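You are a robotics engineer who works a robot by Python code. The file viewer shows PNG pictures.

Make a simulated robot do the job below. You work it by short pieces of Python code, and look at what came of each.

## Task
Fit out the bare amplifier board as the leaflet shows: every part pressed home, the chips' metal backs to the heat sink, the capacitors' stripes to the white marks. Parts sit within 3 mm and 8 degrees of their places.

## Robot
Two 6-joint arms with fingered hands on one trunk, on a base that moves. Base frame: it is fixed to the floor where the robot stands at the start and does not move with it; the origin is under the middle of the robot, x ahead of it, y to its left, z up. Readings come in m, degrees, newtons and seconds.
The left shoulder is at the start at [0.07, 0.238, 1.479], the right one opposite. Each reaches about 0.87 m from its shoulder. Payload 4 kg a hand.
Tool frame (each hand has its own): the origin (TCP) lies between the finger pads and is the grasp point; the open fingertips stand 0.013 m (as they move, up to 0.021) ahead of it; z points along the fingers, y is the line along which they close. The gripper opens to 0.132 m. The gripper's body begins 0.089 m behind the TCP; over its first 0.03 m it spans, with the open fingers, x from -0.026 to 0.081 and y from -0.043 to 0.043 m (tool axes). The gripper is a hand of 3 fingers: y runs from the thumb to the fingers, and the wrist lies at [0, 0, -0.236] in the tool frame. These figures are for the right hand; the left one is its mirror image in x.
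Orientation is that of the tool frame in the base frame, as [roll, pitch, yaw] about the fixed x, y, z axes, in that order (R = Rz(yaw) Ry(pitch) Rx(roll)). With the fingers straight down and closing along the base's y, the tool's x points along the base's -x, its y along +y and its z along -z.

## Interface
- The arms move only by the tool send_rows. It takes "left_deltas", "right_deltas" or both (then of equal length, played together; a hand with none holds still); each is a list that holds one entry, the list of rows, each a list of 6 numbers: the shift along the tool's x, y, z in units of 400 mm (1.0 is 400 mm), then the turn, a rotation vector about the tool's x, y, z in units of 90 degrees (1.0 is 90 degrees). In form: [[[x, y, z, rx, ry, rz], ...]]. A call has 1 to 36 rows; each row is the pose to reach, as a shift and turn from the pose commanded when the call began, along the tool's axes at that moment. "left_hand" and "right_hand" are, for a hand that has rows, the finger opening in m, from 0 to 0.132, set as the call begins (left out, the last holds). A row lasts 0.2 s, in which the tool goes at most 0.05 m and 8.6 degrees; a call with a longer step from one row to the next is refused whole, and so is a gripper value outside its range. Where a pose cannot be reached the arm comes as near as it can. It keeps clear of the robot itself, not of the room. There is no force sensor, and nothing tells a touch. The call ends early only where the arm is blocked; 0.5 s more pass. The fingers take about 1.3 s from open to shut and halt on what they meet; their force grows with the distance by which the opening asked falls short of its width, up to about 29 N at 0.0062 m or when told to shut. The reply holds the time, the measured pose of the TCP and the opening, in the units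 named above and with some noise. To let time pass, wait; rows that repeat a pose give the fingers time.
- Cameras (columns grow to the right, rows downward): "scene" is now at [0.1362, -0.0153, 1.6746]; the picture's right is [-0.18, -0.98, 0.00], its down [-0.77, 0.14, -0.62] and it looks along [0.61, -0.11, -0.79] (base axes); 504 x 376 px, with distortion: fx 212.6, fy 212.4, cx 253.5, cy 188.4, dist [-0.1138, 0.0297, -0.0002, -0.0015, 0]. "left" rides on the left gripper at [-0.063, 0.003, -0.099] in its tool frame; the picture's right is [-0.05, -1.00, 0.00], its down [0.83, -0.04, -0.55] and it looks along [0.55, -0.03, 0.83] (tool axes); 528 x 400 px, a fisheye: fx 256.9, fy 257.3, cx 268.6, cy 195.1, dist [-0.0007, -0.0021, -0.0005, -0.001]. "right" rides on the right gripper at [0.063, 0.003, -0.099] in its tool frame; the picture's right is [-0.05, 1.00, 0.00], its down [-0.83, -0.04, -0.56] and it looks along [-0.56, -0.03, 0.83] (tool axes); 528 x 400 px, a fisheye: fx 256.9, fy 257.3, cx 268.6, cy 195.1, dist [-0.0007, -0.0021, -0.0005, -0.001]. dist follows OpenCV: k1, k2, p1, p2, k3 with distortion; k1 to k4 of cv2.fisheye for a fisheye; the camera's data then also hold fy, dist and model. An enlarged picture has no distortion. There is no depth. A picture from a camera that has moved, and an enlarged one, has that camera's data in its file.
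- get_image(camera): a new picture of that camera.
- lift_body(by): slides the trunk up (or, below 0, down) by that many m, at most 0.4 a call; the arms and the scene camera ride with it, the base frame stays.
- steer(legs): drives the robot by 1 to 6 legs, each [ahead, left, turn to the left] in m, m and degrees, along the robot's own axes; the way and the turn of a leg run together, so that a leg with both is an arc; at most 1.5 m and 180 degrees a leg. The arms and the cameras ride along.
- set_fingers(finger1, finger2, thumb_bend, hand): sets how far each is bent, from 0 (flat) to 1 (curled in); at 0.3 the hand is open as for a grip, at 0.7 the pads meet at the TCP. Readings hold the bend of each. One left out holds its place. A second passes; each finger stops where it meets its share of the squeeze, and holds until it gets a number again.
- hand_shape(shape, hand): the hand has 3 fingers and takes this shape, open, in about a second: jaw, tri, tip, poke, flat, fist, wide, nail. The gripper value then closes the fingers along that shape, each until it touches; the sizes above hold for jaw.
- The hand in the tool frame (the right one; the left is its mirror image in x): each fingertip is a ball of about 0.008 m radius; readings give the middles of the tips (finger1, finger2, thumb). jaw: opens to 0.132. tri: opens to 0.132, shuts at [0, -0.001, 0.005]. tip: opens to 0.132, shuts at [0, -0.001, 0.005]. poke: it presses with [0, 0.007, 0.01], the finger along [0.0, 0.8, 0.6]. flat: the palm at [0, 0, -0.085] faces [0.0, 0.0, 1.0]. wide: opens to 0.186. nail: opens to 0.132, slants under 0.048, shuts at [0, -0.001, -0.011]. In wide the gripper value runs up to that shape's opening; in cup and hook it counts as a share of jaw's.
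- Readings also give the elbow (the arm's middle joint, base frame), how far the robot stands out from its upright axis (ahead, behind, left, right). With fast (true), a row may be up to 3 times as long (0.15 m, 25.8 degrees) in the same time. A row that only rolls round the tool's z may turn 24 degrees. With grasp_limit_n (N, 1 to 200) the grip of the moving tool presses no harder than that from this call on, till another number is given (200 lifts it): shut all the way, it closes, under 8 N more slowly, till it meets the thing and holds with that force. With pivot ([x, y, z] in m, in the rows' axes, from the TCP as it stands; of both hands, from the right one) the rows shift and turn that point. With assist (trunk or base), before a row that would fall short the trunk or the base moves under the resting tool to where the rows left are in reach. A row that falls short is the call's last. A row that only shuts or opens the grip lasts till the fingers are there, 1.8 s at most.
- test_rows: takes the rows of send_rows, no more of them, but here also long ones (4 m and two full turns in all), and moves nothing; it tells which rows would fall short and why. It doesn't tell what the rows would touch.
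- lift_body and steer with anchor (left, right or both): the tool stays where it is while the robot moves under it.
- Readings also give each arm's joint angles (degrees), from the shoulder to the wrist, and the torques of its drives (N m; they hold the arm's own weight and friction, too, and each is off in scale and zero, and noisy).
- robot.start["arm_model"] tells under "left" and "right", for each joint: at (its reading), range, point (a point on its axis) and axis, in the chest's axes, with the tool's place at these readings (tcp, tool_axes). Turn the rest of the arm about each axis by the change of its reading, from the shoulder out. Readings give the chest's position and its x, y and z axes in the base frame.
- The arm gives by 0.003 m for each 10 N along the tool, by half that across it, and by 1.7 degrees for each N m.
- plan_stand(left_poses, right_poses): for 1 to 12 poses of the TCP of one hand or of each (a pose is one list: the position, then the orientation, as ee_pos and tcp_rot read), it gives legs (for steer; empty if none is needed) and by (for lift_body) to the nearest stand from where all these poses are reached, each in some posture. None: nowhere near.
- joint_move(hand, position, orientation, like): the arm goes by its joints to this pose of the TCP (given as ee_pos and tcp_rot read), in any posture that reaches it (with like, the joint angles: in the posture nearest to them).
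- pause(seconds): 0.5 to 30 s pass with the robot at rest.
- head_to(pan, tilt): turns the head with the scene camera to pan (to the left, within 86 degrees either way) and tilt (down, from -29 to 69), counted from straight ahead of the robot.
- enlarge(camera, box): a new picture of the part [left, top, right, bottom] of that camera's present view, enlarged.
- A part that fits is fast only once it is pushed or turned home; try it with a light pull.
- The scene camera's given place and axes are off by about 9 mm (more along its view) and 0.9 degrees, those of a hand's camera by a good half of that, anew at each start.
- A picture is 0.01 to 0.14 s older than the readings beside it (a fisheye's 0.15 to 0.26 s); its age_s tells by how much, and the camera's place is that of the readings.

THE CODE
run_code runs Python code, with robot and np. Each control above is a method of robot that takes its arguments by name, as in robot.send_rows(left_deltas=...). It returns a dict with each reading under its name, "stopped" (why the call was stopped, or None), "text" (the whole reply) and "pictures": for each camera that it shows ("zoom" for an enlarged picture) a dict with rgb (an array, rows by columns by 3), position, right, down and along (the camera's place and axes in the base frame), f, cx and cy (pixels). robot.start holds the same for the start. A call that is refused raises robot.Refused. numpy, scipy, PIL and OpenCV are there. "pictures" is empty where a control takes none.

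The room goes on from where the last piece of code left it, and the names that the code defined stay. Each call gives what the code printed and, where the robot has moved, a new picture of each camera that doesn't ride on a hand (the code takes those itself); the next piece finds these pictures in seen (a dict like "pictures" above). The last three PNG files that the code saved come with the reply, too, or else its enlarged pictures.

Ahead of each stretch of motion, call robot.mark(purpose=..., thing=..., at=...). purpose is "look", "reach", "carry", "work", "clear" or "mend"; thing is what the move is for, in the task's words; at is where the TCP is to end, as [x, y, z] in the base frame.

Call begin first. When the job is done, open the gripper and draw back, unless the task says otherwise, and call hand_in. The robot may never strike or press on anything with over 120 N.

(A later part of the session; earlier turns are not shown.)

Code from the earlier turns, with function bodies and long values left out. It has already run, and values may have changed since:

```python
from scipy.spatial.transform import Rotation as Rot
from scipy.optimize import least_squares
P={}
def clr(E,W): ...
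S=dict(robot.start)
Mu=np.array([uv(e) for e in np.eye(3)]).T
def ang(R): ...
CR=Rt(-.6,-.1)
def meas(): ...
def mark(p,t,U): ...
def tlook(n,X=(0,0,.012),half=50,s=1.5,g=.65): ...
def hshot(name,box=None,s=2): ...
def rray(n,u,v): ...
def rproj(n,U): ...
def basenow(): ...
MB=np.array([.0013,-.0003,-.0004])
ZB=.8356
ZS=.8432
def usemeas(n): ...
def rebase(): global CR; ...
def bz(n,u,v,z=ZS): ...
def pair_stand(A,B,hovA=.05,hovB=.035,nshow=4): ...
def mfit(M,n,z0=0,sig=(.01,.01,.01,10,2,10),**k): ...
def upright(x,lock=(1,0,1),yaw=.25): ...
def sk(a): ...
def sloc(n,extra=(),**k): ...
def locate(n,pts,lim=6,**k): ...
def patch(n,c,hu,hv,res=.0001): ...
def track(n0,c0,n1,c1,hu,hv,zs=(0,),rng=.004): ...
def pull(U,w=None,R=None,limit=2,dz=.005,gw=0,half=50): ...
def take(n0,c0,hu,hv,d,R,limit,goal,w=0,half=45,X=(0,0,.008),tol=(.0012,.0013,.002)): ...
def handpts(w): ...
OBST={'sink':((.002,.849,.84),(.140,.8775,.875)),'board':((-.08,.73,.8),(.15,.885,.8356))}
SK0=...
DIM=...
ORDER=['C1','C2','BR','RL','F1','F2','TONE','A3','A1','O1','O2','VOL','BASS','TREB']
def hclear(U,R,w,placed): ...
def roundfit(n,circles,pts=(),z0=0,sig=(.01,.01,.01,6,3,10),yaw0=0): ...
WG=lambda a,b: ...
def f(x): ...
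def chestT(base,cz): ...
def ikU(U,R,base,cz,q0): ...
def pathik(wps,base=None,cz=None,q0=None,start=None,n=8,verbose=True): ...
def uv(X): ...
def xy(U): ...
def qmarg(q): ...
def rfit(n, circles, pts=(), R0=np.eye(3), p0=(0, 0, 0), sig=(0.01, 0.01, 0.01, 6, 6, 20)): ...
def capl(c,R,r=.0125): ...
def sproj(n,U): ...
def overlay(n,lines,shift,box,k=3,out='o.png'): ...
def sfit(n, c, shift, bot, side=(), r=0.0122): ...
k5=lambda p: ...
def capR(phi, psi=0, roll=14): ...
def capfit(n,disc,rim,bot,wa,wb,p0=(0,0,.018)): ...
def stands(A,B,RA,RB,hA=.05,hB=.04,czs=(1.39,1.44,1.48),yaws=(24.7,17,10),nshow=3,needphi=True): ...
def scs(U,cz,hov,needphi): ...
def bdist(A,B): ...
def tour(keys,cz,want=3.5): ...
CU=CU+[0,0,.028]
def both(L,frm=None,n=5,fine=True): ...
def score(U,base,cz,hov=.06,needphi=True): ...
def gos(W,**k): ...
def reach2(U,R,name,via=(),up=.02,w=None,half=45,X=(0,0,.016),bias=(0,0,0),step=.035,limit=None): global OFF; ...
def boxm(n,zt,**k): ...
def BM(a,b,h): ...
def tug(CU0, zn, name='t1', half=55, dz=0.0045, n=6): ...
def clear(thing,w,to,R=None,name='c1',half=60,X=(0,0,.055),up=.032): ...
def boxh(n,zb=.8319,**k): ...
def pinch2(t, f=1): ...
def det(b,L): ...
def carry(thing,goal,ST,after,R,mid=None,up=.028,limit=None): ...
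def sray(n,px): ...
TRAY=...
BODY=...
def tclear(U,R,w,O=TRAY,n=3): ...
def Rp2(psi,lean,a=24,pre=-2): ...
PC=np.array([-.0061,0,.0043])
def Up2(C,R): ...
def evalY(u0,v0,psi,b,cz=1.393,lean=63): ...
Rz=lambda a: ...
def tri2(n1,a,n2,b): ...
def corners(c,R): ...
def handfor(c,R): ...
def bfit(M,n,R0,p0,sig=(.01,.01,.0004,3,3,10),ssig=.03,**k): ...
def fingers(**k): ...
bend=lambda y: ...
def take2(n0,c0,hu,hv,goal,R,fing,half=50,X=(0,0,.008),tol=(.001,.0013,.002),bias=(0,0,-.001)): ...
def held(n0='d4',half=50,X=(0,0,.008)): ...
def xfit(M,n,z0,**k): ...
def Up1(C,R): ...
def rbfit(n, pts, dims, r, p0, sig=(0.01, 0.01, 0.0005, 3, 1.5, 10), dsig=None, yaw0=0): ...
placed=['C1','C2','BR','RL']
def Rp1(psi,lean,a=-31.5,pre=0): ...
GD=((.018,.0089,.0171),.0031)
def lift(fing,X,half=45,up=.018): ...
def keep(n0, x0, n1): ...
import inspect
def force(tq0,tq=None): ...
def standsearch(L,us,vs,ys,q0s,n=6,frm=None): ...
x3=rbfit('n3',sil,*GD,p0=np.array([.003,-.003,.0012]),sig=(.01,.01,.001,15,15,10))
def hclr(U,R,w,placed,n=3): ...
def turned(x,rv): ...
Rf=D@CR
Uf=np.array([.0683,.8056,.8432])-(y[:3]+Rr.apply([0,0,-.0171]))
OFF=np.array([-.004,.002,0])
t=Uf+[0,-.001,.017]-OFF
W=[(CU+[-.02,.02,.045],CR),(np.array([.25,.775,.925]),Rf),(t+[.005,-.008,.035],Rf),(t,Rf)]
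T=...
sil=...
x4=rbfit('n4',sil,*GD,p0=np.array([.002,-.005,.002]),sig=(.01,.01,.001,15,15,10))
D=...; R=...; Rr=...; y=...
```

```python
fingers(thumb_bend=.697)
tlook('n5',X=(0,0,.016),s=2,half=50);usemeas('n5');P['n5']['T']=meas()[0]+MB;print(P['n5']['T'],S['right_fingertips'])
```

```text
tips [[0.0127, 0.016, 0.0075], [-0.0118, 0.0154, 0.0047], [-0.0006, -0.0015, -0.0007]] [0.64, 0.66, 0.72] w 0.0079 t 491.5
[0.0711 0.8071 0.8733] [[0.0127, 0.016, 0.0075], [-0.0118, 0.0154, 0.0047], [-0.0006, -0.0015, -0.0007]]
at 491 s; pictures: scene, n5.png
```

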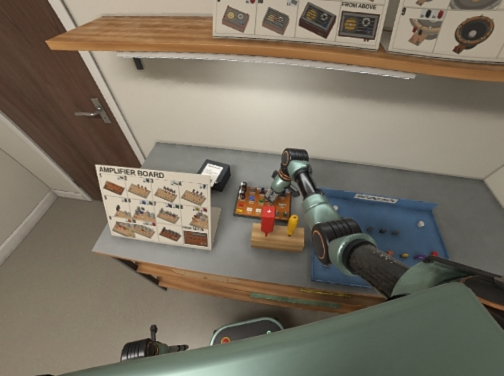

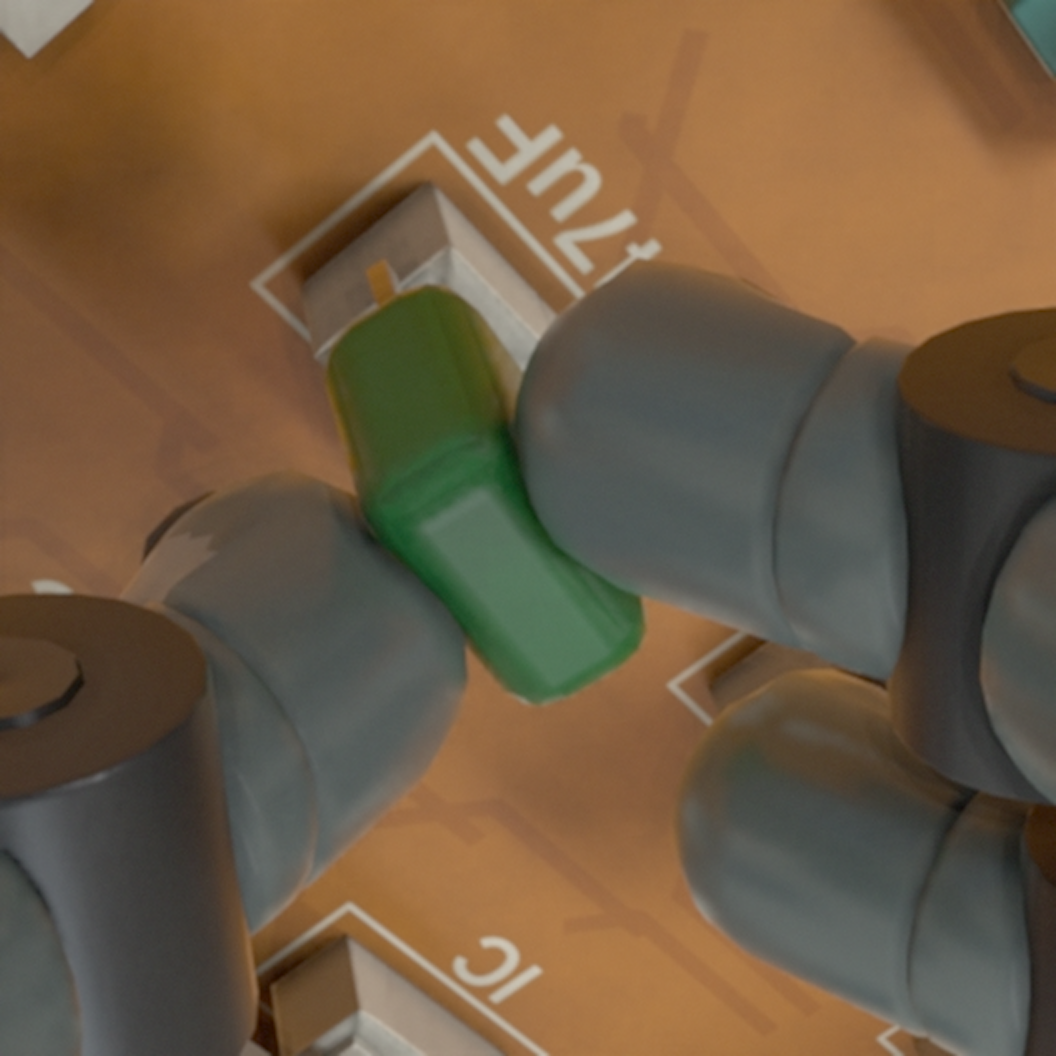

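```python
r=robot.get_image(camera='right');print(r['text'][:1500]);print({k:v for k,v in r.items() if 'finger' in k or 'bend' in k or k=='clock'})
tlook('n6',X=(0,0,.016),s=2,half=50);usemeas('n6');print(P['n6']['S']['right_fingertips'],P['n6']['S']['clock'])
```

```text
taken
{}
[[0.0127, 0.016, 0.0075], [-0.0118, 0.0154, 0.0047], [-0.0006, -0.0015, -0.0007]] 491.5
at 491 s; pictures: n6.png
```

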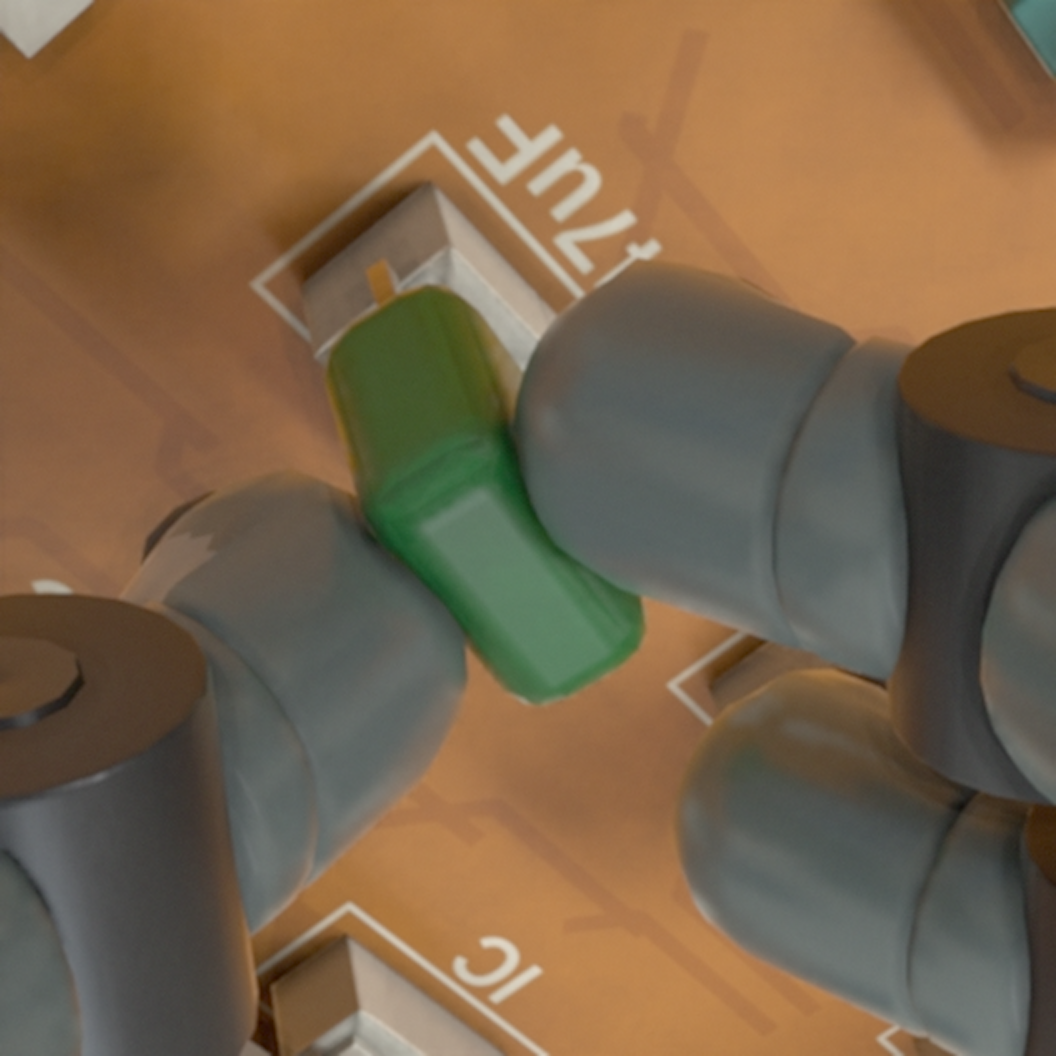

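```python
T=locate('n6',[((.0801,.8122,ZB),(253,285)),((.0801,.7985,ZB),(433,132)),((.0781,.8105,ZS),(315,357)),((.0781,.8006,ZS),(448,247)),((.0381,.8122,ZB),(670,686)),((-.0026,.8213,ZB),(880,1040))])
sil=[(327,372),(337,420),(362,505),(378,535),(468,645),(505,688),(540,704),(575,693),(630,655),(645,628),(640,597),(520,368),(470,306),(435,286),(400,295),(345,340)]
x6=rbfit('n6',sil,*GD,p0=np.array([.004,-.002,.002]),sig=(.01,.01,.001,15,15,10))
R=Rot.from_rotvec(np.radians(x6[3:6]));print('pin tips',rproj('n6',x6[:3]+R.apply([[.0053,0,-.0239],[.0053,0,-.0171]])),x6[:3]+R.apply([0,0,-.0239])+T)
print(bz('n6',349,904,ZB))
```

```text
n6 TCP in board frame [0.0716 0.8067 0.8718] minus reading [ 0.5 -0.4 -1.5] minus cmd [ 0.9 -0.2 -3.1] rms 2.0
n6 pos mm [ 5.9 -3.6 -1.3] rot [ 3.9 10.5 -6.8] dims [18.   8.9 17.1  3.1] rms mm 0.13
pin tips [[401.1176 310.1956]
 [411.9073 353.0783]] [0.0732 0.8049 0.847 ]
[0.0392 0.8401]
at 491 s; pictures: none, as the robot has not moved
```

```python
def rbfit2(n,pts,dims,r,p0,marks=(),sig=(.01,.01,.0005,3,1.5,10),r0=(0,0,0),px=3):
    o=rray(n,0,0)[0];D=np.array([rray(n,*p)[1] for p in pts]);x0=np.r_[p0,r0];ts=np.linspace(.08,.2,1500);dims=np.array(dims)
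    def f(x):
        R=Rot.from_rotvec(np.radians(x[3:6])).as_matrix();c=x[:3]+R@[0,0,-dims[2]/2];Q=((o-c)+D[:,None]*ts[None,:,None])@R;e=np.abs(Q)-(dims/2-r)
        sd=np.linalg.norm(np.maximum(e,0),axis=2)+np.minimum(e.max(2),0)-r
        m=[(rproj(n,x[:3]+R@np.array(a))[0]-b)/px for a,b in marks]
        return np.r_[sd.min(1)/.0001,np.ravel(m),(x-x0)/np.array(sig)]
    s=least_squares(f,x0,x_scale=[.001]*3+[1]*3);x=s.x;k=len(pts)
    print(n,'pos mm',(x[:3]*1000).round(1),'rot',x[3:6].round(1),'rms mm',(np.sqrt((s.fun[:k]**2).mean())*.1).round(2),'marks px',(s.fun[k:-6]*px).round(0));return x
for L in(.0239,.025):
  for z in(.002,.0):
    x6=rbfit2('n6',sil,*GD,p0=np.array([.004,-.002,z]),marks=[((.0053,0,-L),(378,266))],sig=(.01,.01,.002,15,15,10))
    R=Rot.from_rotvec(np.radians(x6[3:6]));print(x6[:3]+R.apply([0,0,-L])+T)
R=Rot.from_rotvec(np.radians(x6[3:6]));print(rproj('n6',x6[:3]+R.apply([[.0059,.00135,0],[.0059,-.00135,0],[-.0059,-.00135,0],[-.0059,.00135,0]])))
```

```text
n6 pos mm [ 1.2 -1.8 -4.8] rot [ 0.5 -4.6 -7.9] rms mm 0.1 marks px [1. 2.]
[0.0747 0.8049 0.8431]
n6 pos mm [ 1.1 -1.8 -4.9] rot [ 0.5 -4.7 -7.9] rms mm 0.1 marks px [1. 2.]
[0.0746 0.8049 0.843 ]
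n6 pos mm [ 1.8 -2.1 -4.5] rot [ 1.3 -1.6 -7.7] rms mm 0.09 marks px [2. 0.]
[0.0741 0.8051 0.8423]
n6 pos mm [ 1.8 -2.  -4.6] rot [ 1.2 -1.6 -7.7] rms mm 0.09 marks px [2. 0.]
[0.0741 0.8051 0.8422]
[[436.2681 529.5615]
 [483.3889 500.5407]
 [599.6658 652.7139]
 [554.8986 679.412 ]]
at 491 s; pictures: none, as the robot has not moved
```

```python
mark('mend','second green capacitor over F2',CU+[-.006,0,.003])
rebase()
y,D=turned(x6,[0,0,5]);Rn=D@CR;U1=CU+np.array([-.0063,.0004,.0035])
gos([(CU+[0,0,.005],CR),(U1+[0,0,.0015],Rn),(U1,Rn)],n=5,hold=1,blend=.002)
tlook('n7',X=(0,0,.016),s=2,half=50);usemeas('n7');P['n7']['T']=meas()[0]+MB;print(P['n7']['T'],S['right_fingertips'])
```

```text
cmd [0.0644 0.8072 0.8784] meas-cmd mm [-1.2  0.4  0.5] ang [-30.27  -7.93  11.39] w 0.0099 q [37.4, 0.6, 0.0, 49.5, 14.2, -87.1, -131.3] t 492.8
[0.0644 0.8073 0.8785] [[0.0114, 0.0113, 0.0052], [-0.0118, 0.0154, 0.0047], [0.0009, -0.0108, 0.0046]]
at 493 s; pictures: scene, n7.png
```

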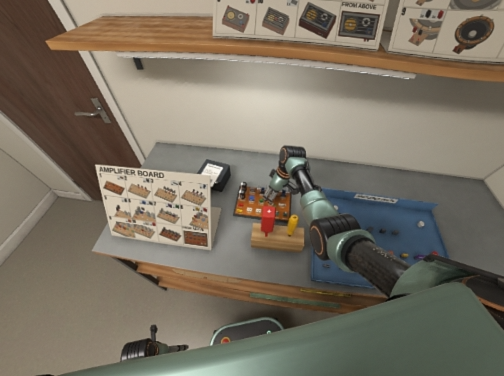

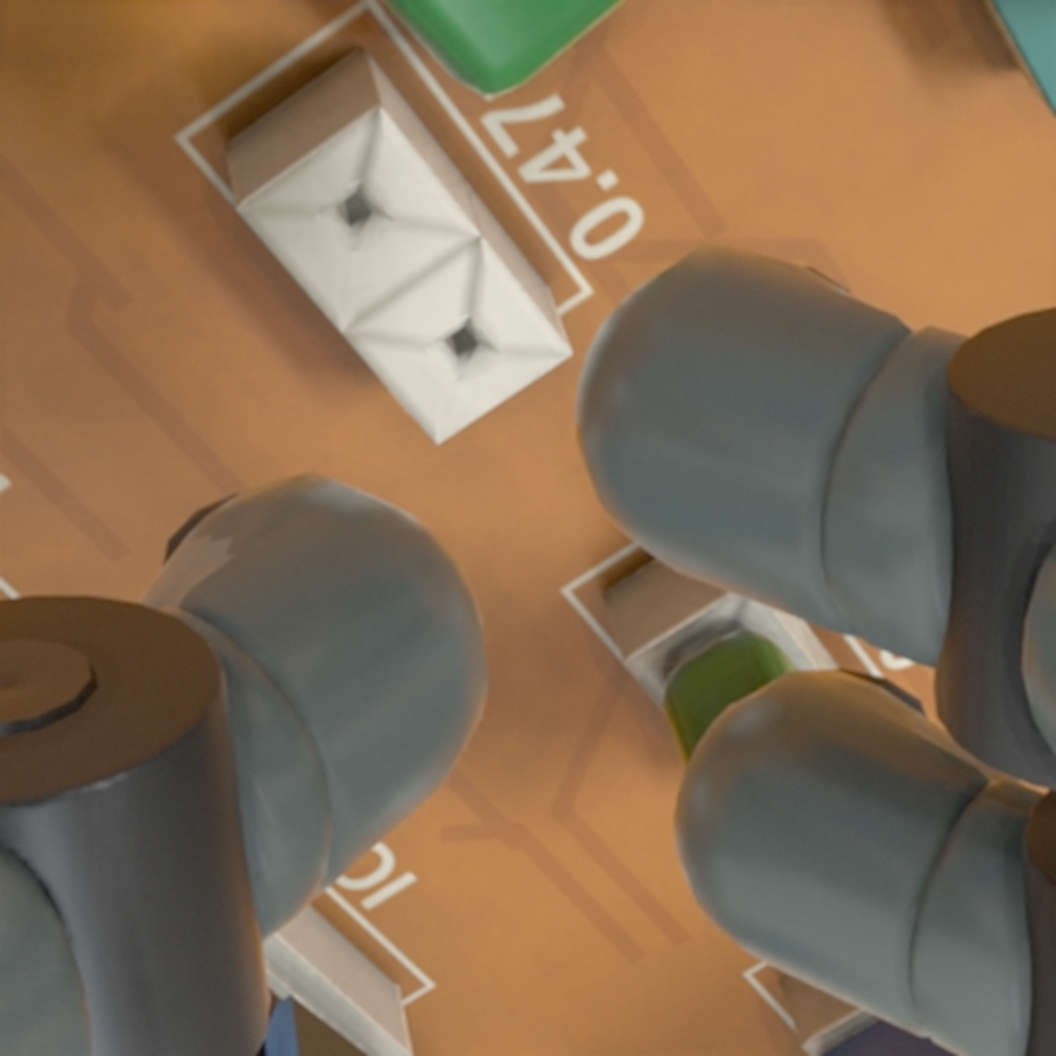

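```python
T=locate('n7',[((.0801,.8122,ZB),(178,137)),((.0567,.7985,ZB),(590,293)),((.0381,.8122,ZB),(564,592)),((-.0026,.8213,ZB),(747,975)),((.0781,.8105,ZS),(239,207)),((.0781,.8006,ZS),(382,107))])
print(bz('n7',357,207,.8415),bz('n7',465,342,.8415))
tlook('m1',X=Mu.T@np.zeros(3)+P['n7']['CR'].T@Mu.T@(np.array([.088,.785,.84])-T),s=2,half=55);usemeas('m1');P['m1']['T']=T
hshot('m0',s=2)
```

```text
n7 TCP in board frame [0.065  0.8069 0.8779] minus reading [ 0.6 -0.5 -0.6] minus cmd [ 0.7 -0.4 -0.5] rms 2.1
[0.0732 0.8055] [0.062  0.8056]
at 493 s; pictures: m1.png, m0.png
```

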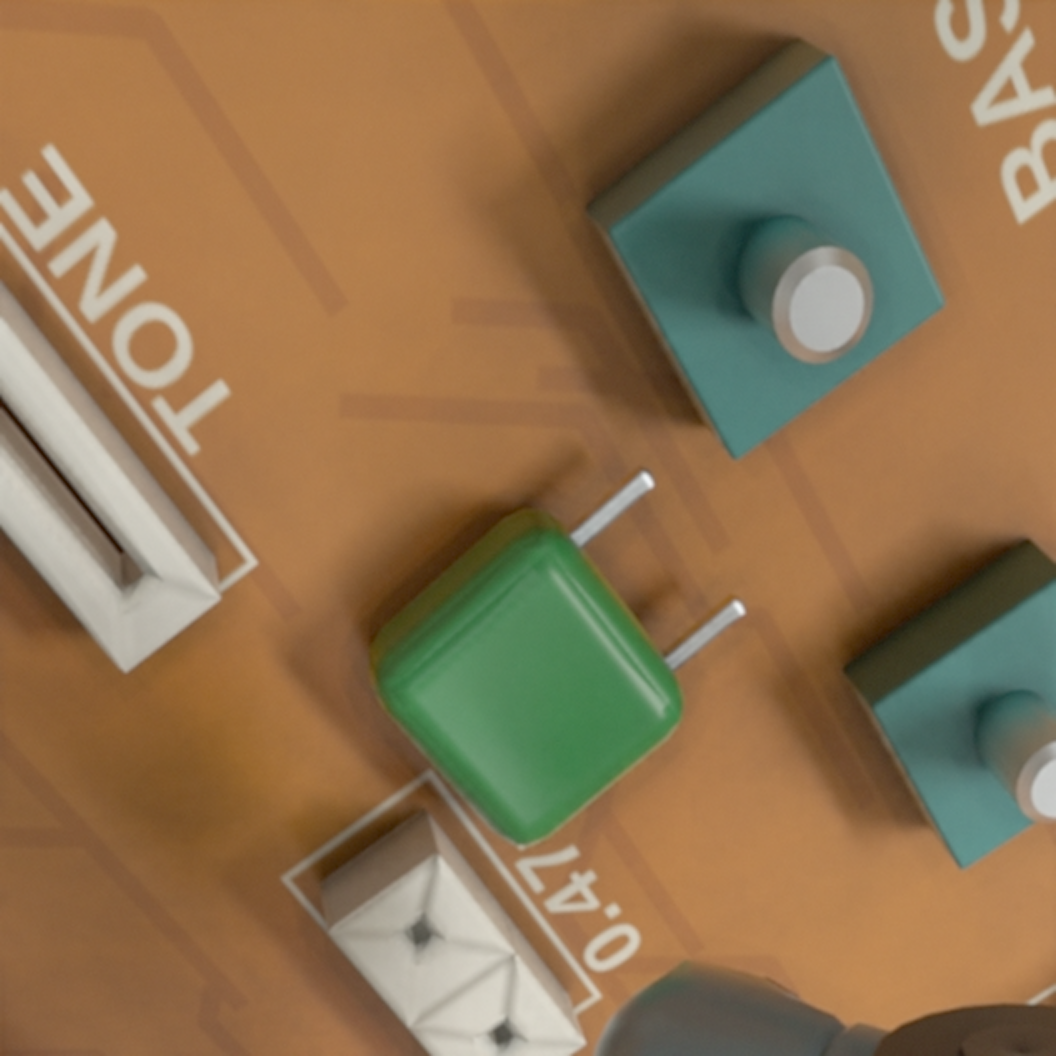

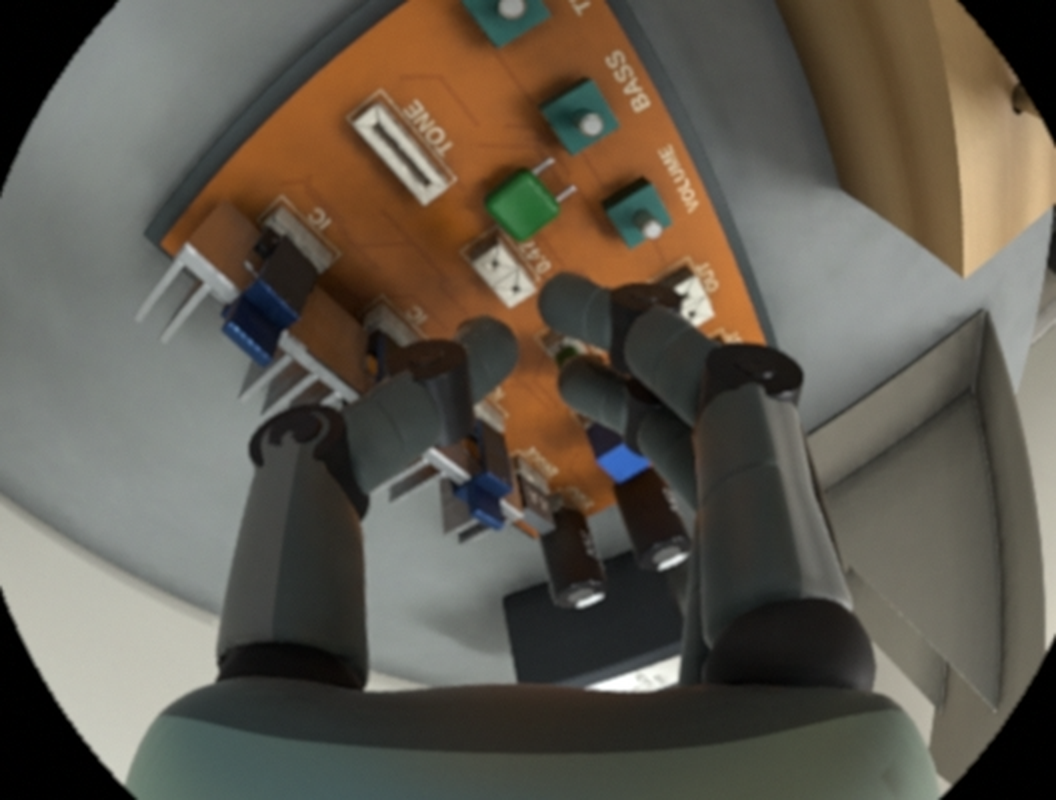

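```python
T=locate('m1',[((.0801,.8122,ZB),(284,878)),((.0801,.7985,ZB),(430,772)),((.0567,.7985,ZB),(599,997)),((.0781,.8105,ZS),(331,932)),((.0781,.8006,ZS),(438,855))])
sil=[(370,660),(380,700),(440,768),(497,833),(525,845),(560,829),(620,780),(672,735),(684,705),(668,660),(620,598),(572,538),(535,510),(505,517),(440,575),(380,632)]
xm=rbfit2('m1',sil,*GD,p0=np.array([.081,.798,.8401])-T,marks=[((.0053,0,-.0242),(647,481)),((-.0053,0,-.0242),(738,609)),((.0053,0,-.0171),(577,541)),((-.0053,0,-.0171),(671,665))],sig=(.01,.01,.0005,10,10,10),r0=(-90,0,0))
Rm=Rot.from_rotvec(np.radians(xm[3:]));print('top',xm[:3]+T,'centre',xm[:3]+T+Rm.apply([0,0,-.00855]),'axis',Rm.apply([0,0,1]),'width',Rm.apply([1,0,0]))
for nm,p,z in[('TONE fl outline',(256,563),ZB),('TONE sock fl',(219,598),ZS),('TONE sock bl',(127,671),ZS),('BASS shaft',(824,306),.8526),('BASS c',(736,459),.8405),('BASS c',(943,303),.8405),('BASS c',(612,232),.8405),('BASS base',(590,208),ZB),('VOL c',(874,707),.8405),('VOL base',(846,668),ZB)]: print(nm,bz('m1',*p,z).round(4))
print(BODY.round(3));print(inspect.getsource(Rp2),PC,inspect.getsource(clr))
```

```text
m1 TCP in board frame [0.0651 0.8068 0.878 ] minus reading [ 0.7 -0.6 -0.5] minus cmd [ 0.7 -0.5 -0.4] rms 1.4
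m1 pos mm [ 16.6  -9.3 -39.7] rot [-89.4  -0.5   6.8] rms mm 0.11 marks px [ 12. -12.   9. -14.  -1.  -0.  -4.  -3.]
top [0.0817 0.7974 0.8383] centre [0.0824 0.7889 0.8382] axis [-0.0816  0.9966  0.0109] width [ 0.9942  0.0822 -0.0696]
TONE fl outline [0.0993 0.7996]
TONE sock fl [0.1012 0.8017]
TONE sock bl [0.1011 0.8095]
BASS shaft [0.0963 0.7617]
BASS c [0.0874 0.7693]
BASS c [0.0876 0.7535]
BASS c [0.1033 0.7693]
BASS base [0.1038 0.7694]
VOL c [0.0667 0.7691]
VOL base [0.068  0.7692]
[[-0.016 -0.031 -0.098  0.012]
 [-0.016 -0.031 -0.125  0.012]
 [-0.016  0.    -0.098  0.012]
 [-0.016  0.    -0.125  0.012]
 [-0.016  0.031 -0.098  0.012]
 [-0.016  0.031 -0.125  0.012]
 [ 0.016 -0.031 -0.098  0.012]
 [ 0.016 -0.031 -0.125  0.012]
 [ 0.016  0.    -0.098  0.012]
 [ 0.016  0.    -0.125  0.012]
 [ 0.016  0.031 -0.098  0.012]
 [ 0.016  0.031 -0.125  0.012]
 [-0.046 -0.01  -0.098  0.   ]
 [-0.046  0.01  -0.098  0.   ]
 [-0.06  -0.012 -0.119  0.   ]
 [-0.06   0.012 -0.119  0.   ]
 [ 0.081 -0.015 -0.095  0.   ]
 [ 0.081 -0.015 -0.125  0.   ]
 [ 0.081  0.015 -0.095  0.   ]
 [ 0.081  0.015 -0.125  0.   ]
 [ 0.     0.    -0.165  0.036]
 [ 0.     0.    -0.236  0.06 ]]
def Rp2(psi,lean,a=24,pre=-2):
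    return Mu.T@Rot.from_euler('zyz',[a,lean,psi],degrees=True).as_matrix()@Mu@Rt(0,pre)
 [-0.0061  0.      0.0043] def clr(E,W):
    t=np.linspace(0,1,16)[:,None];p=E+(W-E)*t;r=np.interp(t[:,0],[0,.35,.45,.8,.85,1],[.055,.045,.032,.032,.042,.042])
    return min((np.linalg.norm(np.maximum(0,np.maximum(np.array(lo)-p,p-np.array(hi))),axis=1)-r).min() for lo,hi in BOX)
at 493 s; pictures: none, as the robot has not moved
```

```python
xm=rbfit2('m1',sil,*GD,p0=np.array([.081,.798,.8401])-T,marks=[((.0053,0,-.025),(647,481)),((-.0053,0,-.025),(738,609)),((.0053,0,-.0171),(577,541)),((-.0053,0,-.0171),(671,665))],sig=(.01,.01,.00002,10,10,10),r0=(-90,0,0))
Rm=Rot.from_rotvec(np.radians(xm[3:]));print('top',xm[:3]+T,'centre',xm[:3]+T+Rm.apply([0,0,-.00855]),'axis',Rm.apply([0,0,1]),'width',Rm.apply([1,0,0]))
def hp(y1,y2,yt):
    return np.vstack([handpts(2*(-yt-.0085))[:21],handpts(2*(y1-.008))[21:42],handpts(2*(y2-.008))[42:]])
def cl(U,R,H,O,n=4):
    p=H[:,:3]@(Mu@R).T+U;res={}
    for k,(lo,hi) in O.items(): d=np.linalg.norm(np.maximum(0,np.maximum(np.array(lo)-p,p-np.array(hi))),axis=1)-H[:,3];res[k]=(d.min(),d.argmin())
    return ' '.join(f'{k}:{res[k][0]*1000:.1f}#{res[k][1]}' for k in sorted(res,key=lambda k:res[k][0])[:n])
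def BO(placed,skip=()):
    O=dict(OBST);O['red']=((.036,.615,.8),(.09,.67,1.05));O['yel']=((.127,.632,.8),(.163,.668,1.02));O['wood']=TRAY['wood']
    for k in ORDER:
        c=np.array(SK0[k]);du,dv,zt=DIM[k]
        if k in('VOL','BASS','TREB'):
            O['pot'+k]=((*(c-.008),.8),(*(c+.008),.8405))
            if k not in placed: du,dv,zt=.0052,.0052,.8526
        elif k not in placed: du,dv,zt=du+.002,dv+.0012,.8432
        if k in('C1','C2'): du=dv=.023
        O[k]=((c[0]-du/2,c[1]-dv/2,.8),(c[0]+du/2,c[1]+dv/2,zt))
    return {k:v for k,v in O.items() if k not in skip}
PC2=np.array([-.006,-.0005,.0045])
def U2(C,R): return np.array(C)-Mu@R@PC2
RW=lambda psi,lean: Rp2(psi,lean,a=21.5,pre=0)
C=xm[:3]+T+Rm.apply([0,0,-.0065]);C[2]=.8442;print('C',C,SK0)
b=basenow();cz=S['chest position'][2];q0=np.array(S['right_joint angles'])
for al in(0,5,10,15,20):
    R=RW(-85.3,-al);U=U2(C,R);q,e,E,W=ikU(U,R,b,cz,q0)
    print(al,U,cl(U,R,np.vstack([hp(.008,.0185,-.0195),BODY]),BO(placed,['board'])),q.round(0),round(e,1),round(clr(E,W),3))
for be in(10,15,20):
    R=RW(-90,be);U=U2((.068,.8056,.8545),R);q,e,E,W=ikU(U,R,b,cz,q0)
    print('ins',be,U,cl(U,R,np.vstack([hp(.014,.014,-.015),BODY]),BO(placed,['board']),6),q.round(0),round(e,1),round(clr(E,W),3))
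```

```text
m1 pos mm [ 17.6  -9.9 -37.9] rot [-65.8  22.3  24.3] rms mm 0.17 marks px [  4.  -1.   6. -10.  -8.   7.  -7.   2.]
top [0.0826 0.7969 0.8401] centre [0.082  0.7889 0.837 ] axis [0.0784 0.9293 0.3609] width [ 0.8557  0.123  -0.5027]
C [0.0821 0.7908 0.8442] {'C1': (-0.0562, 0.859), 'C2': (-0.0561, 0.8173), 'BR': (-0.0201, 0.8554), 'RL': (-0.0163, 0.8114), 'F1': (0.0258, 0.8057), 'F2': (0.0681, 0.8058), 'TONE': (0.116, 0.8059), 'A3': (-0.0575, 0.7793), 'A1': (-0.0575, 0.7485), 'O1': (-0.0175, 0.7616), 'O2': (0.0205, 0.7618), 'VOL': (0.0605, 0.762), 'BASS': (0.0966, 0.7621), 'TREB': (0.1324, 0.7623)}
0 [0.0843 0.7852 0.8487] potBASS:-0.5#21 TONE:0.2#0 VOL:1.3#26 potVOL:5.2#23 [ 32.  -4.   0.  53.  -3. -86. -95.] 0.0 0.033
5 [0.0843 0.7856 0.8492] TONE:0.1#1 potBASS:0.4#21 VOL:2.8#26 F2:5.5#42 [ 38.  -3.   0.  44.  -1. -87. -95.] 0.0 0.046
10 [0.0843 0.7861 0.8496] TONE:-0.3#1 potBASS:1.6#21 VOL:4.4#25 F2:5.5#42 [ 46.  -2.   0.  29.   1. -85. -95.] 0.0 0.064
15 [0.0842 0.7866 0.85  ] TONE:-0.6#1 potBASS:3.0#21 F2:5.5#42 VOL:5.9#25 [ 55.  -2.   0.  11.   3. -79. -96.] 7.5 0.087
20 [0.0842 0.7871 0.8504] TONE:-1.0#1 potBASS:4.5#21 F2:5.5#42 BASS:6.2#21 [ 56.  -1.   0.  11.   5. -81. -97.] 20.4 0.09
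ins 10 [0.0697 0.7991 0.8579] F1:1.1#46 F2:4.6#0 VOL:8.5#24 potVOL:9.5#21 TONE:11.7#0 O2:20.6#26 [ 27.  -7.   0.  62. -10. -80. -89.] 0.0 0.02
ins 15 [0.0697 0.7989 0.8574] F1:1.0#46 F2:4.6#0 VOL:7.5#24 potVOL:8.8#22 TONE:11.7#0 red:16.4#84 [ 23.  -8.   0.  67. -13. -77. -88.] 0.0 0.007
ins 20 [0.0697 0.7986 0.8568] red:-4.2#84 F1:0.9#46 F2:4.5#0 VOL:6.5#25 potVOL:7.8#23 TONE:11.7#0 [ 19.  -9.   0.  71. -16. -72. -88.] 0.0 -0.008
at 493 s; pictures: none, as the robot has not moved
```

```python
def flatfit(n,sil,marks,c0,zc,yaw0,px=4):
    T=P[n]['T'];o=rray(n,0,0)[0];D=np.array([rray(n,*p)[1] for p in sil]);ts=np.linspace(.08,.2,1500)
    def f(x):
        R=(Rot.from_euler('z',x[2],degrees=True)*Rot.from_euler('x',-90,degrees=True)).as_matrix();c=np.r_[x[:2],zc]-T;s=x[3];dims=np.array(GD[0])*s;r=GD[1]*s
        Q=((o-c)+D[:,None]*ts[None,:,None])@R;e=np.abs(Q)-(dims/2-r);sd=np.linalg.norm(np.maximum(e,0),axis=2)+np.minimum(e.max(2),0)-r
        return np.r_[sd.min(1)/.0001,np.ravel([(rproj(n,c+R@np.array(a)*s)[0]-b)/px for a,b in marks])]
    s=least_squares(f,np.r_[c0,yaw0,1],x_scale=[.001,.001,1,.01]);print(n,'centre',s.x[:2],'yaw',s.x[2].round(1),'scale',s.x[3].round(3),'rms',(np.sqrt((s.fun[:len(sil)]**2).mean())*.1).round(2),(s.fun[len(sil):]*px).round(0));return s.x
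xf=flatfit('m1',sil,[((.0053,0,-.0164),(647,481)),((-.0053,0,-.0164),(738,609))],(.082,.789),.8401,4)
O=dict(TRAY);[O.pop(k) for k in('gA','gB')]
for al in (55,60,63,66):
    R=RW(0,-al);U=U2((.481,.572,.8363),R);print(al,U,cl(U,R,np.vstack([hp(.0185,.0185,-.0195),BODY]),O,5))
Ra=RW(0,-8);Rb=RW(0,-63);Ch=np.array([.481,.572,.8363])
for czz in (cz,cz-.08,cz-.16):
  for b_ in ([.0854,.1735,19.4],[.0854,.12,19.4],[.13,.12,15],[.05,.12,15],[.12,.12,0]):
    q=np.array([-25,60,0,85,78,-60,-160.]);out=[]
    for al in (8,25,45,63):
        R=RW(0,-al);q,e,E,W=ikU(U2(Ch,R),R,np.array(b_),czz,q);out.append((q.round(0).astype(int).tolist(),round(e,1)))
    print(round(czz,2),b_,out[0],out[-1],E.round(2))
```

```text
m1 centre [0.0832 0.7888] yaw 5.0 scale 0.982 rms 0.13 [ 20. -18.  15. -23.]
55 [0.4806 0.5737 0.8436] floor:2.6#0 h3:6.9#0 f3:15.5#13 wall:16.2#48 hf3:21.2#13
60 [0.48   0.5737 0.8435] floor:2.5#0 h3:6.9#0 f3:14.7#13 wall:15.6#48 hf3:18.6#13
63 [0.4796 0.5737 0.8435] floor:2.4#0 h3:6.9#0 h1:12.6#77 f3:14.6#13 wall:15.2#48
66 [0.4792 0.5737 0.8434] floor:2.3#0 h1:6.2#77 h3:6.9#0 f3:14.6#13 wall:14.7#48
1.39 [0.0854, 0.1735, 19.4] ([-39, 62, 0, 104, 46, -63, -165], np.float64(0.0)) ([-13, 10, 0, 84, -48, -97, -177], np.float64(0.0)) [0.35 0.3  1.08]
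1.39 [0.0854, 0.12, 19.4] ([-25, 54, 0, 95, 44, -72, -175], np.float64(0.0)) ([-4, 12, 0, 75, -47, -95, -178], np.float64(0.0)) [0.34 0.29 1.08]
1.39 [0.13, 0.12, 15] ([-13, 38, 0, 96, 29, -85, -182], np.float64(0.0)) ([2, 2, 0, 71, -58, -94, -179], np.float64(0.0)) [0.34 0.29 1.07]
1.39 [0.05, 0.12, 15] ([-17, 50, 0, 90, 42, -75, -185], np.float64(0.0)) ([-1, 12, 0, 72, -48, -91, -180], np.float64(0.0)) [0.32 0.29 1.08]
1.39 [0.12, 0.12, 0] ([7, 15, 0, 85, 7, -93, -203], np.float64(0.0)) ([13, -10, 0, 55, -73, -85, -180], np.float64(0.0)) [0.3  0.29 1.09]
1.31 [0.0854, 0.1735, 19.4] ([-50, 90, 0, 113, 60, -57, -146], np.float64(25.3)) ([-66, 128, 0, 123, 60, -68, -105], np.float64(92.7)) [0.46 0.58 1.37]
1.31 [0.0854, 0.12, 19.4] ([-45, 90, 0, 107, 67, -54, -155], np.float64(4.2)) ([-66, 135, 0, 116, 66, -63, -109], np.float64(93.3)) [0.43 0.55 1.38]
1.31 [0.13, 0.12, 15] ([-15, 51, 0, 109, 42, -91, -172], np.float64(0.0)) ([-2, 2, 0, 90, -59, -102, -193], np.float64(0.0)) [0.35 0.27 0.99]
1.31 [0.05, 0.12, 15] ([-28, 72, 0, 102, 59, -71, -171], np.float64(0.0)) ([-6, 15, 0, 91, -46, -102, -191], np.float64(0.0)) [0.34 0.27 1.  ]
1.31 [0.12, 0.12, 0] ([8, 18, 0, 98, 11, -106, -201], np.float64(0.0)) ([8, -12, 0, 77, -75, -90, -196], np.float64(0.0)) [0.29 0.26 1.01]
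1.23 [0.0854, 0.1735, 19.4] ([-36, 90, 0, 117, 67, -78, -147], np.float64(60.5)) ([-66, 144, 0, 125, 73, -72, -100], np.float64(41.8)) [0.38 0.61 1.31]
1.23 [0.0854, 0.12, 19.4] ([-31, 90, 0, 109, 73, -74, -157], np.float64(37.6)) ([-66, 147, 0, 117, 77, -68, -107], np.float64(40.3)) [0.37 0.57 1.32]
1.23 [0.13, 0.12, 15] ([-20, 76, 0, 118, 62, -84, -158], np.float64(0.0)) ([-2, 3, 0, 104, -62, -110, -206], np.float64(0.0)) [0.35 0.27 0.91]
1.23 [0.05, 0.12, 15] ([-29, 90, 0, 106, 74, -71, -165], np.float64(23.2)) ([-66, 147, 0, 115, 73, -68, -110], np.float64(40.9)) [0.36 0.54 1.32]
1.23 [0.12, 0.12, 0] ([10, 25, 0, 108, 19, -115, -197], np.float64(12.0)) ([7, -15, 0, 92, -78, -94, -210], np.float64(0.0)) [0.27 0.26 0.93]
at 493 s; pictures: none, as the robot has not moved
```

```python
H0=np.vstack([hp(.0185,.0185,-.0195),BODY])
for hu in(.483,.671):
  for psi in(-5,-10,-15,-20):
    R=RW(psi,-63);U=U2((hu-.002,.572,.8363),R);print(hu,psi,cl(U,R,H0,O,5))
qA=[-39,62,0,104,46,-63,-150];qB=[-13,10,0,84,-48,-97,-165]
for psi in(-5,-10,-15):
    Ch=np.array([.481,.572,.8363]);L=[(U2(Ch+[0,0,dz],RW(psi,-al)),RW(psi,-al)) for al,dz in((8,.004),(8,.03),(63,0),(63,.03))];print('psi',psi)
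    standsearch(L,np.arange(.03,.2,.03),np.arange(.1,.22,.025),(15,19.4,24,29),[qA,qA,qB,qB],n=3)
```

```text
0.483 -5 floor:2.4#0 h3:6.9#0 f3:11.5#15 h1:12.1#77 hf3:14.5#13
0.483 -10 floor:2.4#0 h3:6.8#0 f3:7.8#15 hf3:13.3#13 h1:15.0#77
0.483 -15 floor:2.4#0 f3:4.9#16 h3:6.5#0 hf3:13.3#15 oA:18.0#64
0.483 -20 floor:2.4#0 f3:2.8#16 h3:6.1#0 hf3:13.7#15 hgB:15.6#11
0.671 -5 floor:2.4#0 h6:6.9#0 f1:11.5#15 h4:12.1#77 hf1:14.6#13
0.671 -10 floor:2.4#0 h6:6.8#0 f1:7.9#15 h4:13.2#77 hf1:13.5#13
0.671 -15 floor:2.4#0 f1:4.9#16 h6:6.5#0 hf1:13.4#15 tone:14.7#12
0.671 -20 floor:2.4#0 f1:3.0#16 h6:6.1#0 tone:9.1#13 htone:12.2#12
psi -5
-3.3 [23.5  8.6  2.6 -0.9] [ 0.15   0.125 29.   ] [[-43.0, 66.0, 0.0, 104.0, 50.0, -61.0, -148.0], [-57.0, 89.0, 0.0, 109.0, 58.0, -45.0, -132.0], [-7.0, 13.0, 0.0, 78.0, -39.0, -107.0, -169.0], [-9.0, 15.0, 0.0, 85.0, -39.0, -111.0, -173.0]]
-3.5 [18.7  8.5  3.2 -0.8] [ 0.18   0.175 29.   ] [[-47.0, 62.0, 0.0, 114.0, 41.0, -64.0, -140.0], [-57.0, 81.0, 0.0, 118.0, 46.0, -53.0, -125.0], [-13.0, 7.0, 0.0, 85.0, -45.0, -109.0, -169.0], [-14.0, 7.0, 0.0, 92.0, -46.0, -113.0, -173.0]]
-4.1 [24.  16.6  2.6 -1.4] [ 0.18  0.15 29.  ] [[-42.0, 60.0, 0.0, 110.0, 43.0, -67.0, -145.0], [-49.0, 74.0, 0.0, 115.0, 49.0, -59.0, -135.0], [-9.0, 8.0, 0.0, 81.0, -44.0, -109.0, -169.0], [-11.0, 9.0, 0.0, 88.0, -45.0, -113.0, -173.0]]
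psi -10
-1.5 [22.3 23.4  4.7  1.2] [ 0.15  0.1  29.  ] [[-35.0, 62.0, 0.0, 100.0, 51.0, -66.0, -150.0], [-43.0, 74.0, 0.0, 104.0, 57.0, -60.0, -142.0], [0.0, 15.0, 0.0, 69.0, -36.0, -108.0, -167.0], [-2.0, 16.0, 0.0, 77.0, -35.0, -113.0, -171.0]]
-1.8 [24.  11.1  5.2  0.6] [ 0.15   0.125 29.   ] [[-42.0, 65.0, 0.0, 104.0, 50.0, -62.0, -144.0], [-55.0, 86.0, 0.0, 108.0, 58.0, -48.0, -131.0], [-4.0, 14.0, 0.0, 75.0, -36.0, -110.0, -167.0], [-6.0, 16.0, 0.0, 82.0, -36.0, -114.0, -170.0]]
-2.4 [22.  27.7  4.8  0.8] [ 0.18  0.1  29.  ] [[-30.0, 55.0, 0.0, 102.0, 45.0, -73.0, -150.0], [-35.0, 64.0, 0.0, 106.0, 51.0, -70.0, -144.0], [3.0, 11.0, 0.0, 68.0, -39.0, -109.0, -167.0], [0.0, 12.0, 0.0, 76.0, -39.0, -114.0, -171.0]]
psi -15
0.1 [20.4 19.8  4.6  1.4] [ 0.09   0.125 24.   ] [[-37.0, 65.0, 0.0, 97.0, 54.0, -63.0, -152.0], [-46.0, 79.0, 0.0, 102.0, 62.0, -54.0, -143.0], [0.0, 17.0, 0.0, 68.0, -33.0, -107.0, -167.0], [-2.0, 19.0, 0.0, 76.0, -33.0, -112.0, -171.0]]
-0.6 [21.3 27.6  4.6  0.9] [ 0.12   0.125 24.   ] [[-32.0, 59.0, 0.0, 100.0, 49.0, -69.0, -151.0], [-38.0, 69.0, 0.0, 104.0, 55.0, -65.0, -144.0], [2.0, 14.0, 0.0, 68.0, -37.0, -108.0, -167.0], [-0.0, 15.0, 0.0, 76.0, -37.0, -113.0, -171.0]]
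-0.7 [26.5 18.6  5.   0.5] [ 0.12  0.15 24.  ] [[-39.0, 63.0, 0.0, 104.0, 49.0, -65.0, -146.0], [-47.0, 77.0, 0.0, 108.0, 56.0, -57.0, -136.0], [-3.0, 13.0, 0.0, 73.0, -37.0, -110.0, -167.0], [-5.0, 15.0, 0.0, 81.0, -37.0, -114.0, -170.0]]
at 493 s; pictures: none, as the robot has not moved
```

```python
print(S['trunk travel left (down, up)'])
cz0=S['chest position'][2]
for cz in (cz0,cz0+.06):
 for hu,psi in((.483,-10),(.671,-10),(.671,-15)):
    Ch=np.array([hu-.002,.572,.8363]);L=[(U2(Ch+[0,0,dz],RW(psi,-al)),RW(psi,-al)) for al,dz in((8,.004),(8,.025),(62,0),(62,.02))];print('cz',round(cz,2),'hu',hu,'psi',psi)
    standsearch(L,np.arange(.03,.33,.03),np.arange(.1,.22,.025),(15,19.4,24,29),[qA,qA,qB,qB],n=2)
cz=cz0
```

```text
[-0.838, 0.102]
cz 1.39 hu 0.483 psi -10
0.5 [21.9 14.7  4.8  2.9] [ 0.12  0.1  29.  ] [[-41.0, 68.0, 0.0, 98.0, 56.0, -58.0, -150.0], [-51.0, 82.0, 0.0, 101.0, 64.0, -48.0, -142.0], [-2.0, 19.0, 0.0, 71.0, -31.0, -107.0, -167.0], [-4.0, 20.0, 0.0, 77.0, -30.0, -110.0, -169.0]]
-0.2 [24.  16.   5.1  2.2] [ 0.15   0.125 29.   ] [[-42.0, 65.0, 0.0, 104.0, 50.0, -62.0, -144.0], [-50.0, 78.0, 0.0, 108.0, 56.0, -54.0, -135.0], [-5.0, 14.0, 0.0, 76.0, -35.0, -110.0, -167.0], [-6.0, 15.0, 0.0, 81.0, -34.0, -113.0, -169.0]]
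cz 1.39 hu 0.671 psi -10
-2.9 [3.8 9.2 1.9 0.4] [ 0.21  0.1  24.  ] [[-37.0, 69.0, 0.0, 85.0, 64.0, -56.0, -168.0], [-47.0, 80.0, 0.0, 89.0, 72.0, -48.0, -163.0], [-2.0, 25.0, 0.0, 66.0, -28.0, -98.0, -170.0], [-4.0, 27.0, 0.0, 72.0, -26.0, -102.0, -172.0]]
-4.1 [ 7.6 12.7  1.6 -0.3] [ 0.24  0.1  24.  ] [[-34.0, 66.0, 0.0, 89.0, 59.0, -60.0, -164.0], [-41.0, 75.0, 0.0, 93.0, 65.0, -55.0, -159.0], [-1.0, 22.0, 0.0, 67.0, -31.0, -100.0, -170.0], [-2.0, 23.0, 0.0, 73.0, -30.0, -104.0, -172.0]]
cz 1.39 hu 0.671 psi -15
-0.2 [2.6 7.3 3.9 2.6] [ 0.18  0.1  24.  ] [[-38.0, 70.0, 0.0, 80.0, 69.0, -54.0, -169.0], [-49.0, 82.0, 0.0, 84.0, 79.0, -45.0, -165.0], [1.0, 28.0, 0.0, 60.0, -23.0, -97.0, -168.0], [-1.0, 30.0, 0.0, 66.0, -21.0, -101.0, -169.0]]
-0.9 [7.8 8.  2.5 1.1] [ 0.18  0.15 19.4 ] [[-41.0, 71.0, 0.0, 88.0, 64.0, -53.0, -164.0], [-58.0, 90.0, 0.0, 92.0, 77.0, -38.0, -156.0], [-4.0, 25.0, 0.0, 69.0, -27.0, -100.0, -169.0], [-6.0, 26.0, 0.0, 75.0, -26.0, -103.0, -171.0]]
cz 1.45 hu 0.483 psi -10
9.1 [18.7 12.7 13.6 11.9] [ 0.09   0.175 29.   ] [[-47.0, 58.0, 0.0, 94.0, 47.0, -51.0, -153.0], [-53.0, 66.0, 0.0, 98.0, 50.0, -47.0, -146.0], [-11.0, 17.0, 0.0, 67.0, -30.0, -98.0, -158.0], [-13.0, 18.0, 0.0, 74.0, -29.0, -102.0, -160.0]]
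8.8 [15.1 18.5 12.6 10.8] [ 0.09  0.15 29.  ] [[-42.0, 56.0, 0.0, 91.0, 48.0, -54.0, -157.0], [-48.0, 64.0, 0.0, 95.0, 52.0, -51.0, -151.0], [-6.0, 17.0, 0.0, 63.0, -30.0, -97.0, -159.0], [-9.0, 19.0, 0.0, 69.0, -29.0, -101.0, -161.0]]
cz 1.45 hu 0.671 psi -10
6.1 [10.9 13.9 12.8 11.3] [ 0.24  0.15 29.  ] [[-45.0, 60.0, 0.0, 86.0, 55.0, -48.0, -161.0], [-52.0, 68.0, 0.0, 91.0, 58.0, -44.0, -155.0], [-8.0, 21.0, 0.0, 62.0, -26.0, -94.0, -159.0], [-11.0, 23.0, 0.0, 69.0, -25.0, -98.0, -161.0]]
4.8 [ 8.9 14.3 10.3  8.3] [ 0.24   0.175 24.   ] [[-40.0, 56.0, 0.0, 89.0, 48.0, -54.0, -163.0], [-46.0, 63.0, 0.0, 94.0, 52.0, -52.0, -158.0], [-8.0, 17.0, 0.0, 64.0, -33.0, -94.0, -162.0], [-10.0, 18.0, 0.0, 71.0, -32.0, -98.0, -164.0]]
cz 1.45 hu 0.671 psi -15
6.6 [ 9.9 11.9 14.4 13.3] [ 0.21  0.15 29.  ] [[-46.0, 62.0, 0.0, 81.0, 61.0, -45.0, -162.0], [-54.0, 70.0, 0.0, 86.0, 65.0, -40.0, -156.0], [-6.0, 25.0, 0.0, 56.0, -21.0, -93.0, -158.0], [-9.0, 27.0, 0.0, 64.0, -19.0, -97.0, -159.0]]
6.5 [13.1 18.3 12.3 10.3] [ 0.24   0.175 24.   ] [[-40.0, 56.0, 0.0, 89.0, 49.0, -55.0, -159.0], [-45.0, 63.0, 0.0, 93.0, 53.0, -52.0, -154.0], [-5.0, 18.0, 0.0, 60.0, -30.0, -96.0, -160.0], [-7.0, 19.0, 0.0, 67.0, -29.0, -100.0, -162.0]]
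at 493 s; pictures: none, as the robot has not moved
```

```python
for b_ in (basenow(),np.array([.09,.175,24.]),np.array([.09,.175,27.])):
 for dz in(.04,.06):
  for psi in(-12,):
    Ch=np.array([.481,.572,.8363]);out=[]
    for al,h_,q0 in((8,.004,qA),(8,.025,qA),(60,0,qB),(60,.02,qB)):
        R=RW(psi,-al);q,e,E,W=ikU(U2(Ch+[0,0,h_],R),R,b_,cz0+dz,np.array(q0,float));out.append(q.round(0).astype(int).tolist() if e<1 else None)
    print(b_.round(3),dz,psi,out)
    for be in(15,18):
        R=RW(-90,be);q,e,E,W=ikU(U2((.068,.8056,.8545),R),R,b_,cz0+dz,np.array([23,-8,0,67,-13,-77,-88.]));print('     ins',be,q.round(0),round(e,1),round(clr(E,W),3))
for v_ in(.7905,.7895,.7885):
  for y1 in(.010,.014,.0185):
    R=RW(-85,-8);U=U2((.0832-(v_-.7888)*.087,v_,.8442),R);print(v_,y1,cl(U,R,np.vstack([hp(y1,.018,-.019),BODY]),BO(placed,['board'])))
```

```text
[ 0.085  0.174 19.4  ] 0.04 -12 [[-31, 50, 0, 96, 41, -67, -162], [-35, 56, 0, 100, 44, -67, -158], [-4, 12, 0, 69, -39, -99, -167], [-6, 12, 0, 75, -38, -102, -169]]
     ins 15 [ 25.  -7.   0.  57. -13. -69. -87.] 0.0 0.012
     ins 18 [ 22.  -8.   0.  60. -15. -66. -86.] 0.0 0.003
[ 0.085  0.174 19.4  ] 0.06 -12 [[-29, 46, 0, 92, 38, -67, -166], [-32, 51, 0, 96, 41, -67, -162], [-2, 11, 0, 62, -39, -95, -164], [-4, 12, 0, 69, -39, -99, -167]]
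     ins 15 [ 26.  -7.   0.  52. -13. -64. -86.] 0.0 0.015
     ins 18 [ 23.  -7.   0.  55. -15. -62. -85.] 0.0 0.006
[ 0.09   0.175 24.   ] 0.04 -12 [[-41, 57, 0, 98, 46, -59, -154], [-46, 65, 0, 102, 49, -56, -148], [-8, 15, 0, 72, -33, -101, -164], [-10, 16, 0, 78, -32, -104, -166]]
     ins 15 [ 21.  -3.   0.  64. -10. -71. -85.] 0.0 0.011
     ins 18 [ 19.  -4.   0.  66. -12. -69. -84.] 0.0 0.002
[ 0.09   0.175 24.   ] 0.06 -12 [[-37, 52, 0, 93, 43, -60, -158], [-41, 58, 0, 98, 46, -59, -154], [-6, 14, 0, 66, -33, -97, -162], [-8, 15, 0, 72, -33, -101, -164]]
     ins 15 [ 22.  -3.   0.  59. -10. -67. -84.] 0.0 0.014
     ins 18 [ 19.  -4.   0.  61. -12. -65. -83.] 0.0 0.005
[ 0.09   0.175 27.   ] 0.04 -12 [[-48, 62, 0, 98, 48, -53, -148], [-55, 72, 0, 102, 52, -47, -140], [-11, 18, 0, 74, -28, -102, -161], [-13, 19, 0, 80, -27, -105, -163]]
     ins 15 [ 18.  -0.   0.  68.  -7. -73. -83.] 0.0 0.01
     ins 18 [ 16.  -1.   0.  70.  -9. -70. -82.] 0.0 0.001
[ 0.09   0.175 27.   ] 0.06 -12 [[-43, 55, 0, 94, 45, -55, -154], [-48, 62, 0, 98, 49, -52, -148], [-9, 16, 0, 68, -29, -98, -159], [-11, 18, 0, 74, -28, -102, -161]]
     ins 15 [ 19.  -0.   0.  63.  -7. -69. -83.] 0.0 0.013
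     ins 18 [ 17.  -1.   0.  65. -10. -66. -82.] 0.0 0.004
0.7905 0.01 TONE:0.3#1 potBASS:1.7#21 VOL:3.0#25 F2:5.7#42
0.7905 0.014 TONE:0.3#1 VOL:0.4#25 potVOL:4.0#21 potBASS:4.7#21
0.7905 0.0185 VOL:-2.7#24 TONE:0.3#1 potVOL:1.1#21 F2:5.7#42
0.7895 0.01 TONE:1.2#1 potBASS:1.6#21 VOL:2.9#25 BASS:5.4#21
0.7895 0.014 VOL:0.4#25 TONE:1.2#1 potVOL:4.0#21 potBASS:4.7#21
0.7895 0.0185 VOL:-2.7#24 potVOL:1.1#21 TONE:1.2#1 F2:6.7#42
0.7885 0.01 potBASS:1.6#21 TONE:2.1#1 VOL:2.9#25 BASS:5.0#21
0.7885 0.014 VOL:0.5#25 TONE:2.1#1 potVOL:4.1#21 potBASS:4.6#21
0.7885 0.0185 VOL:-2.6#24 potVOL:1.2#21 TONE:2.1#1 F2:7.7#42
at 493 s; pictures: none, as the robot has not moved
```

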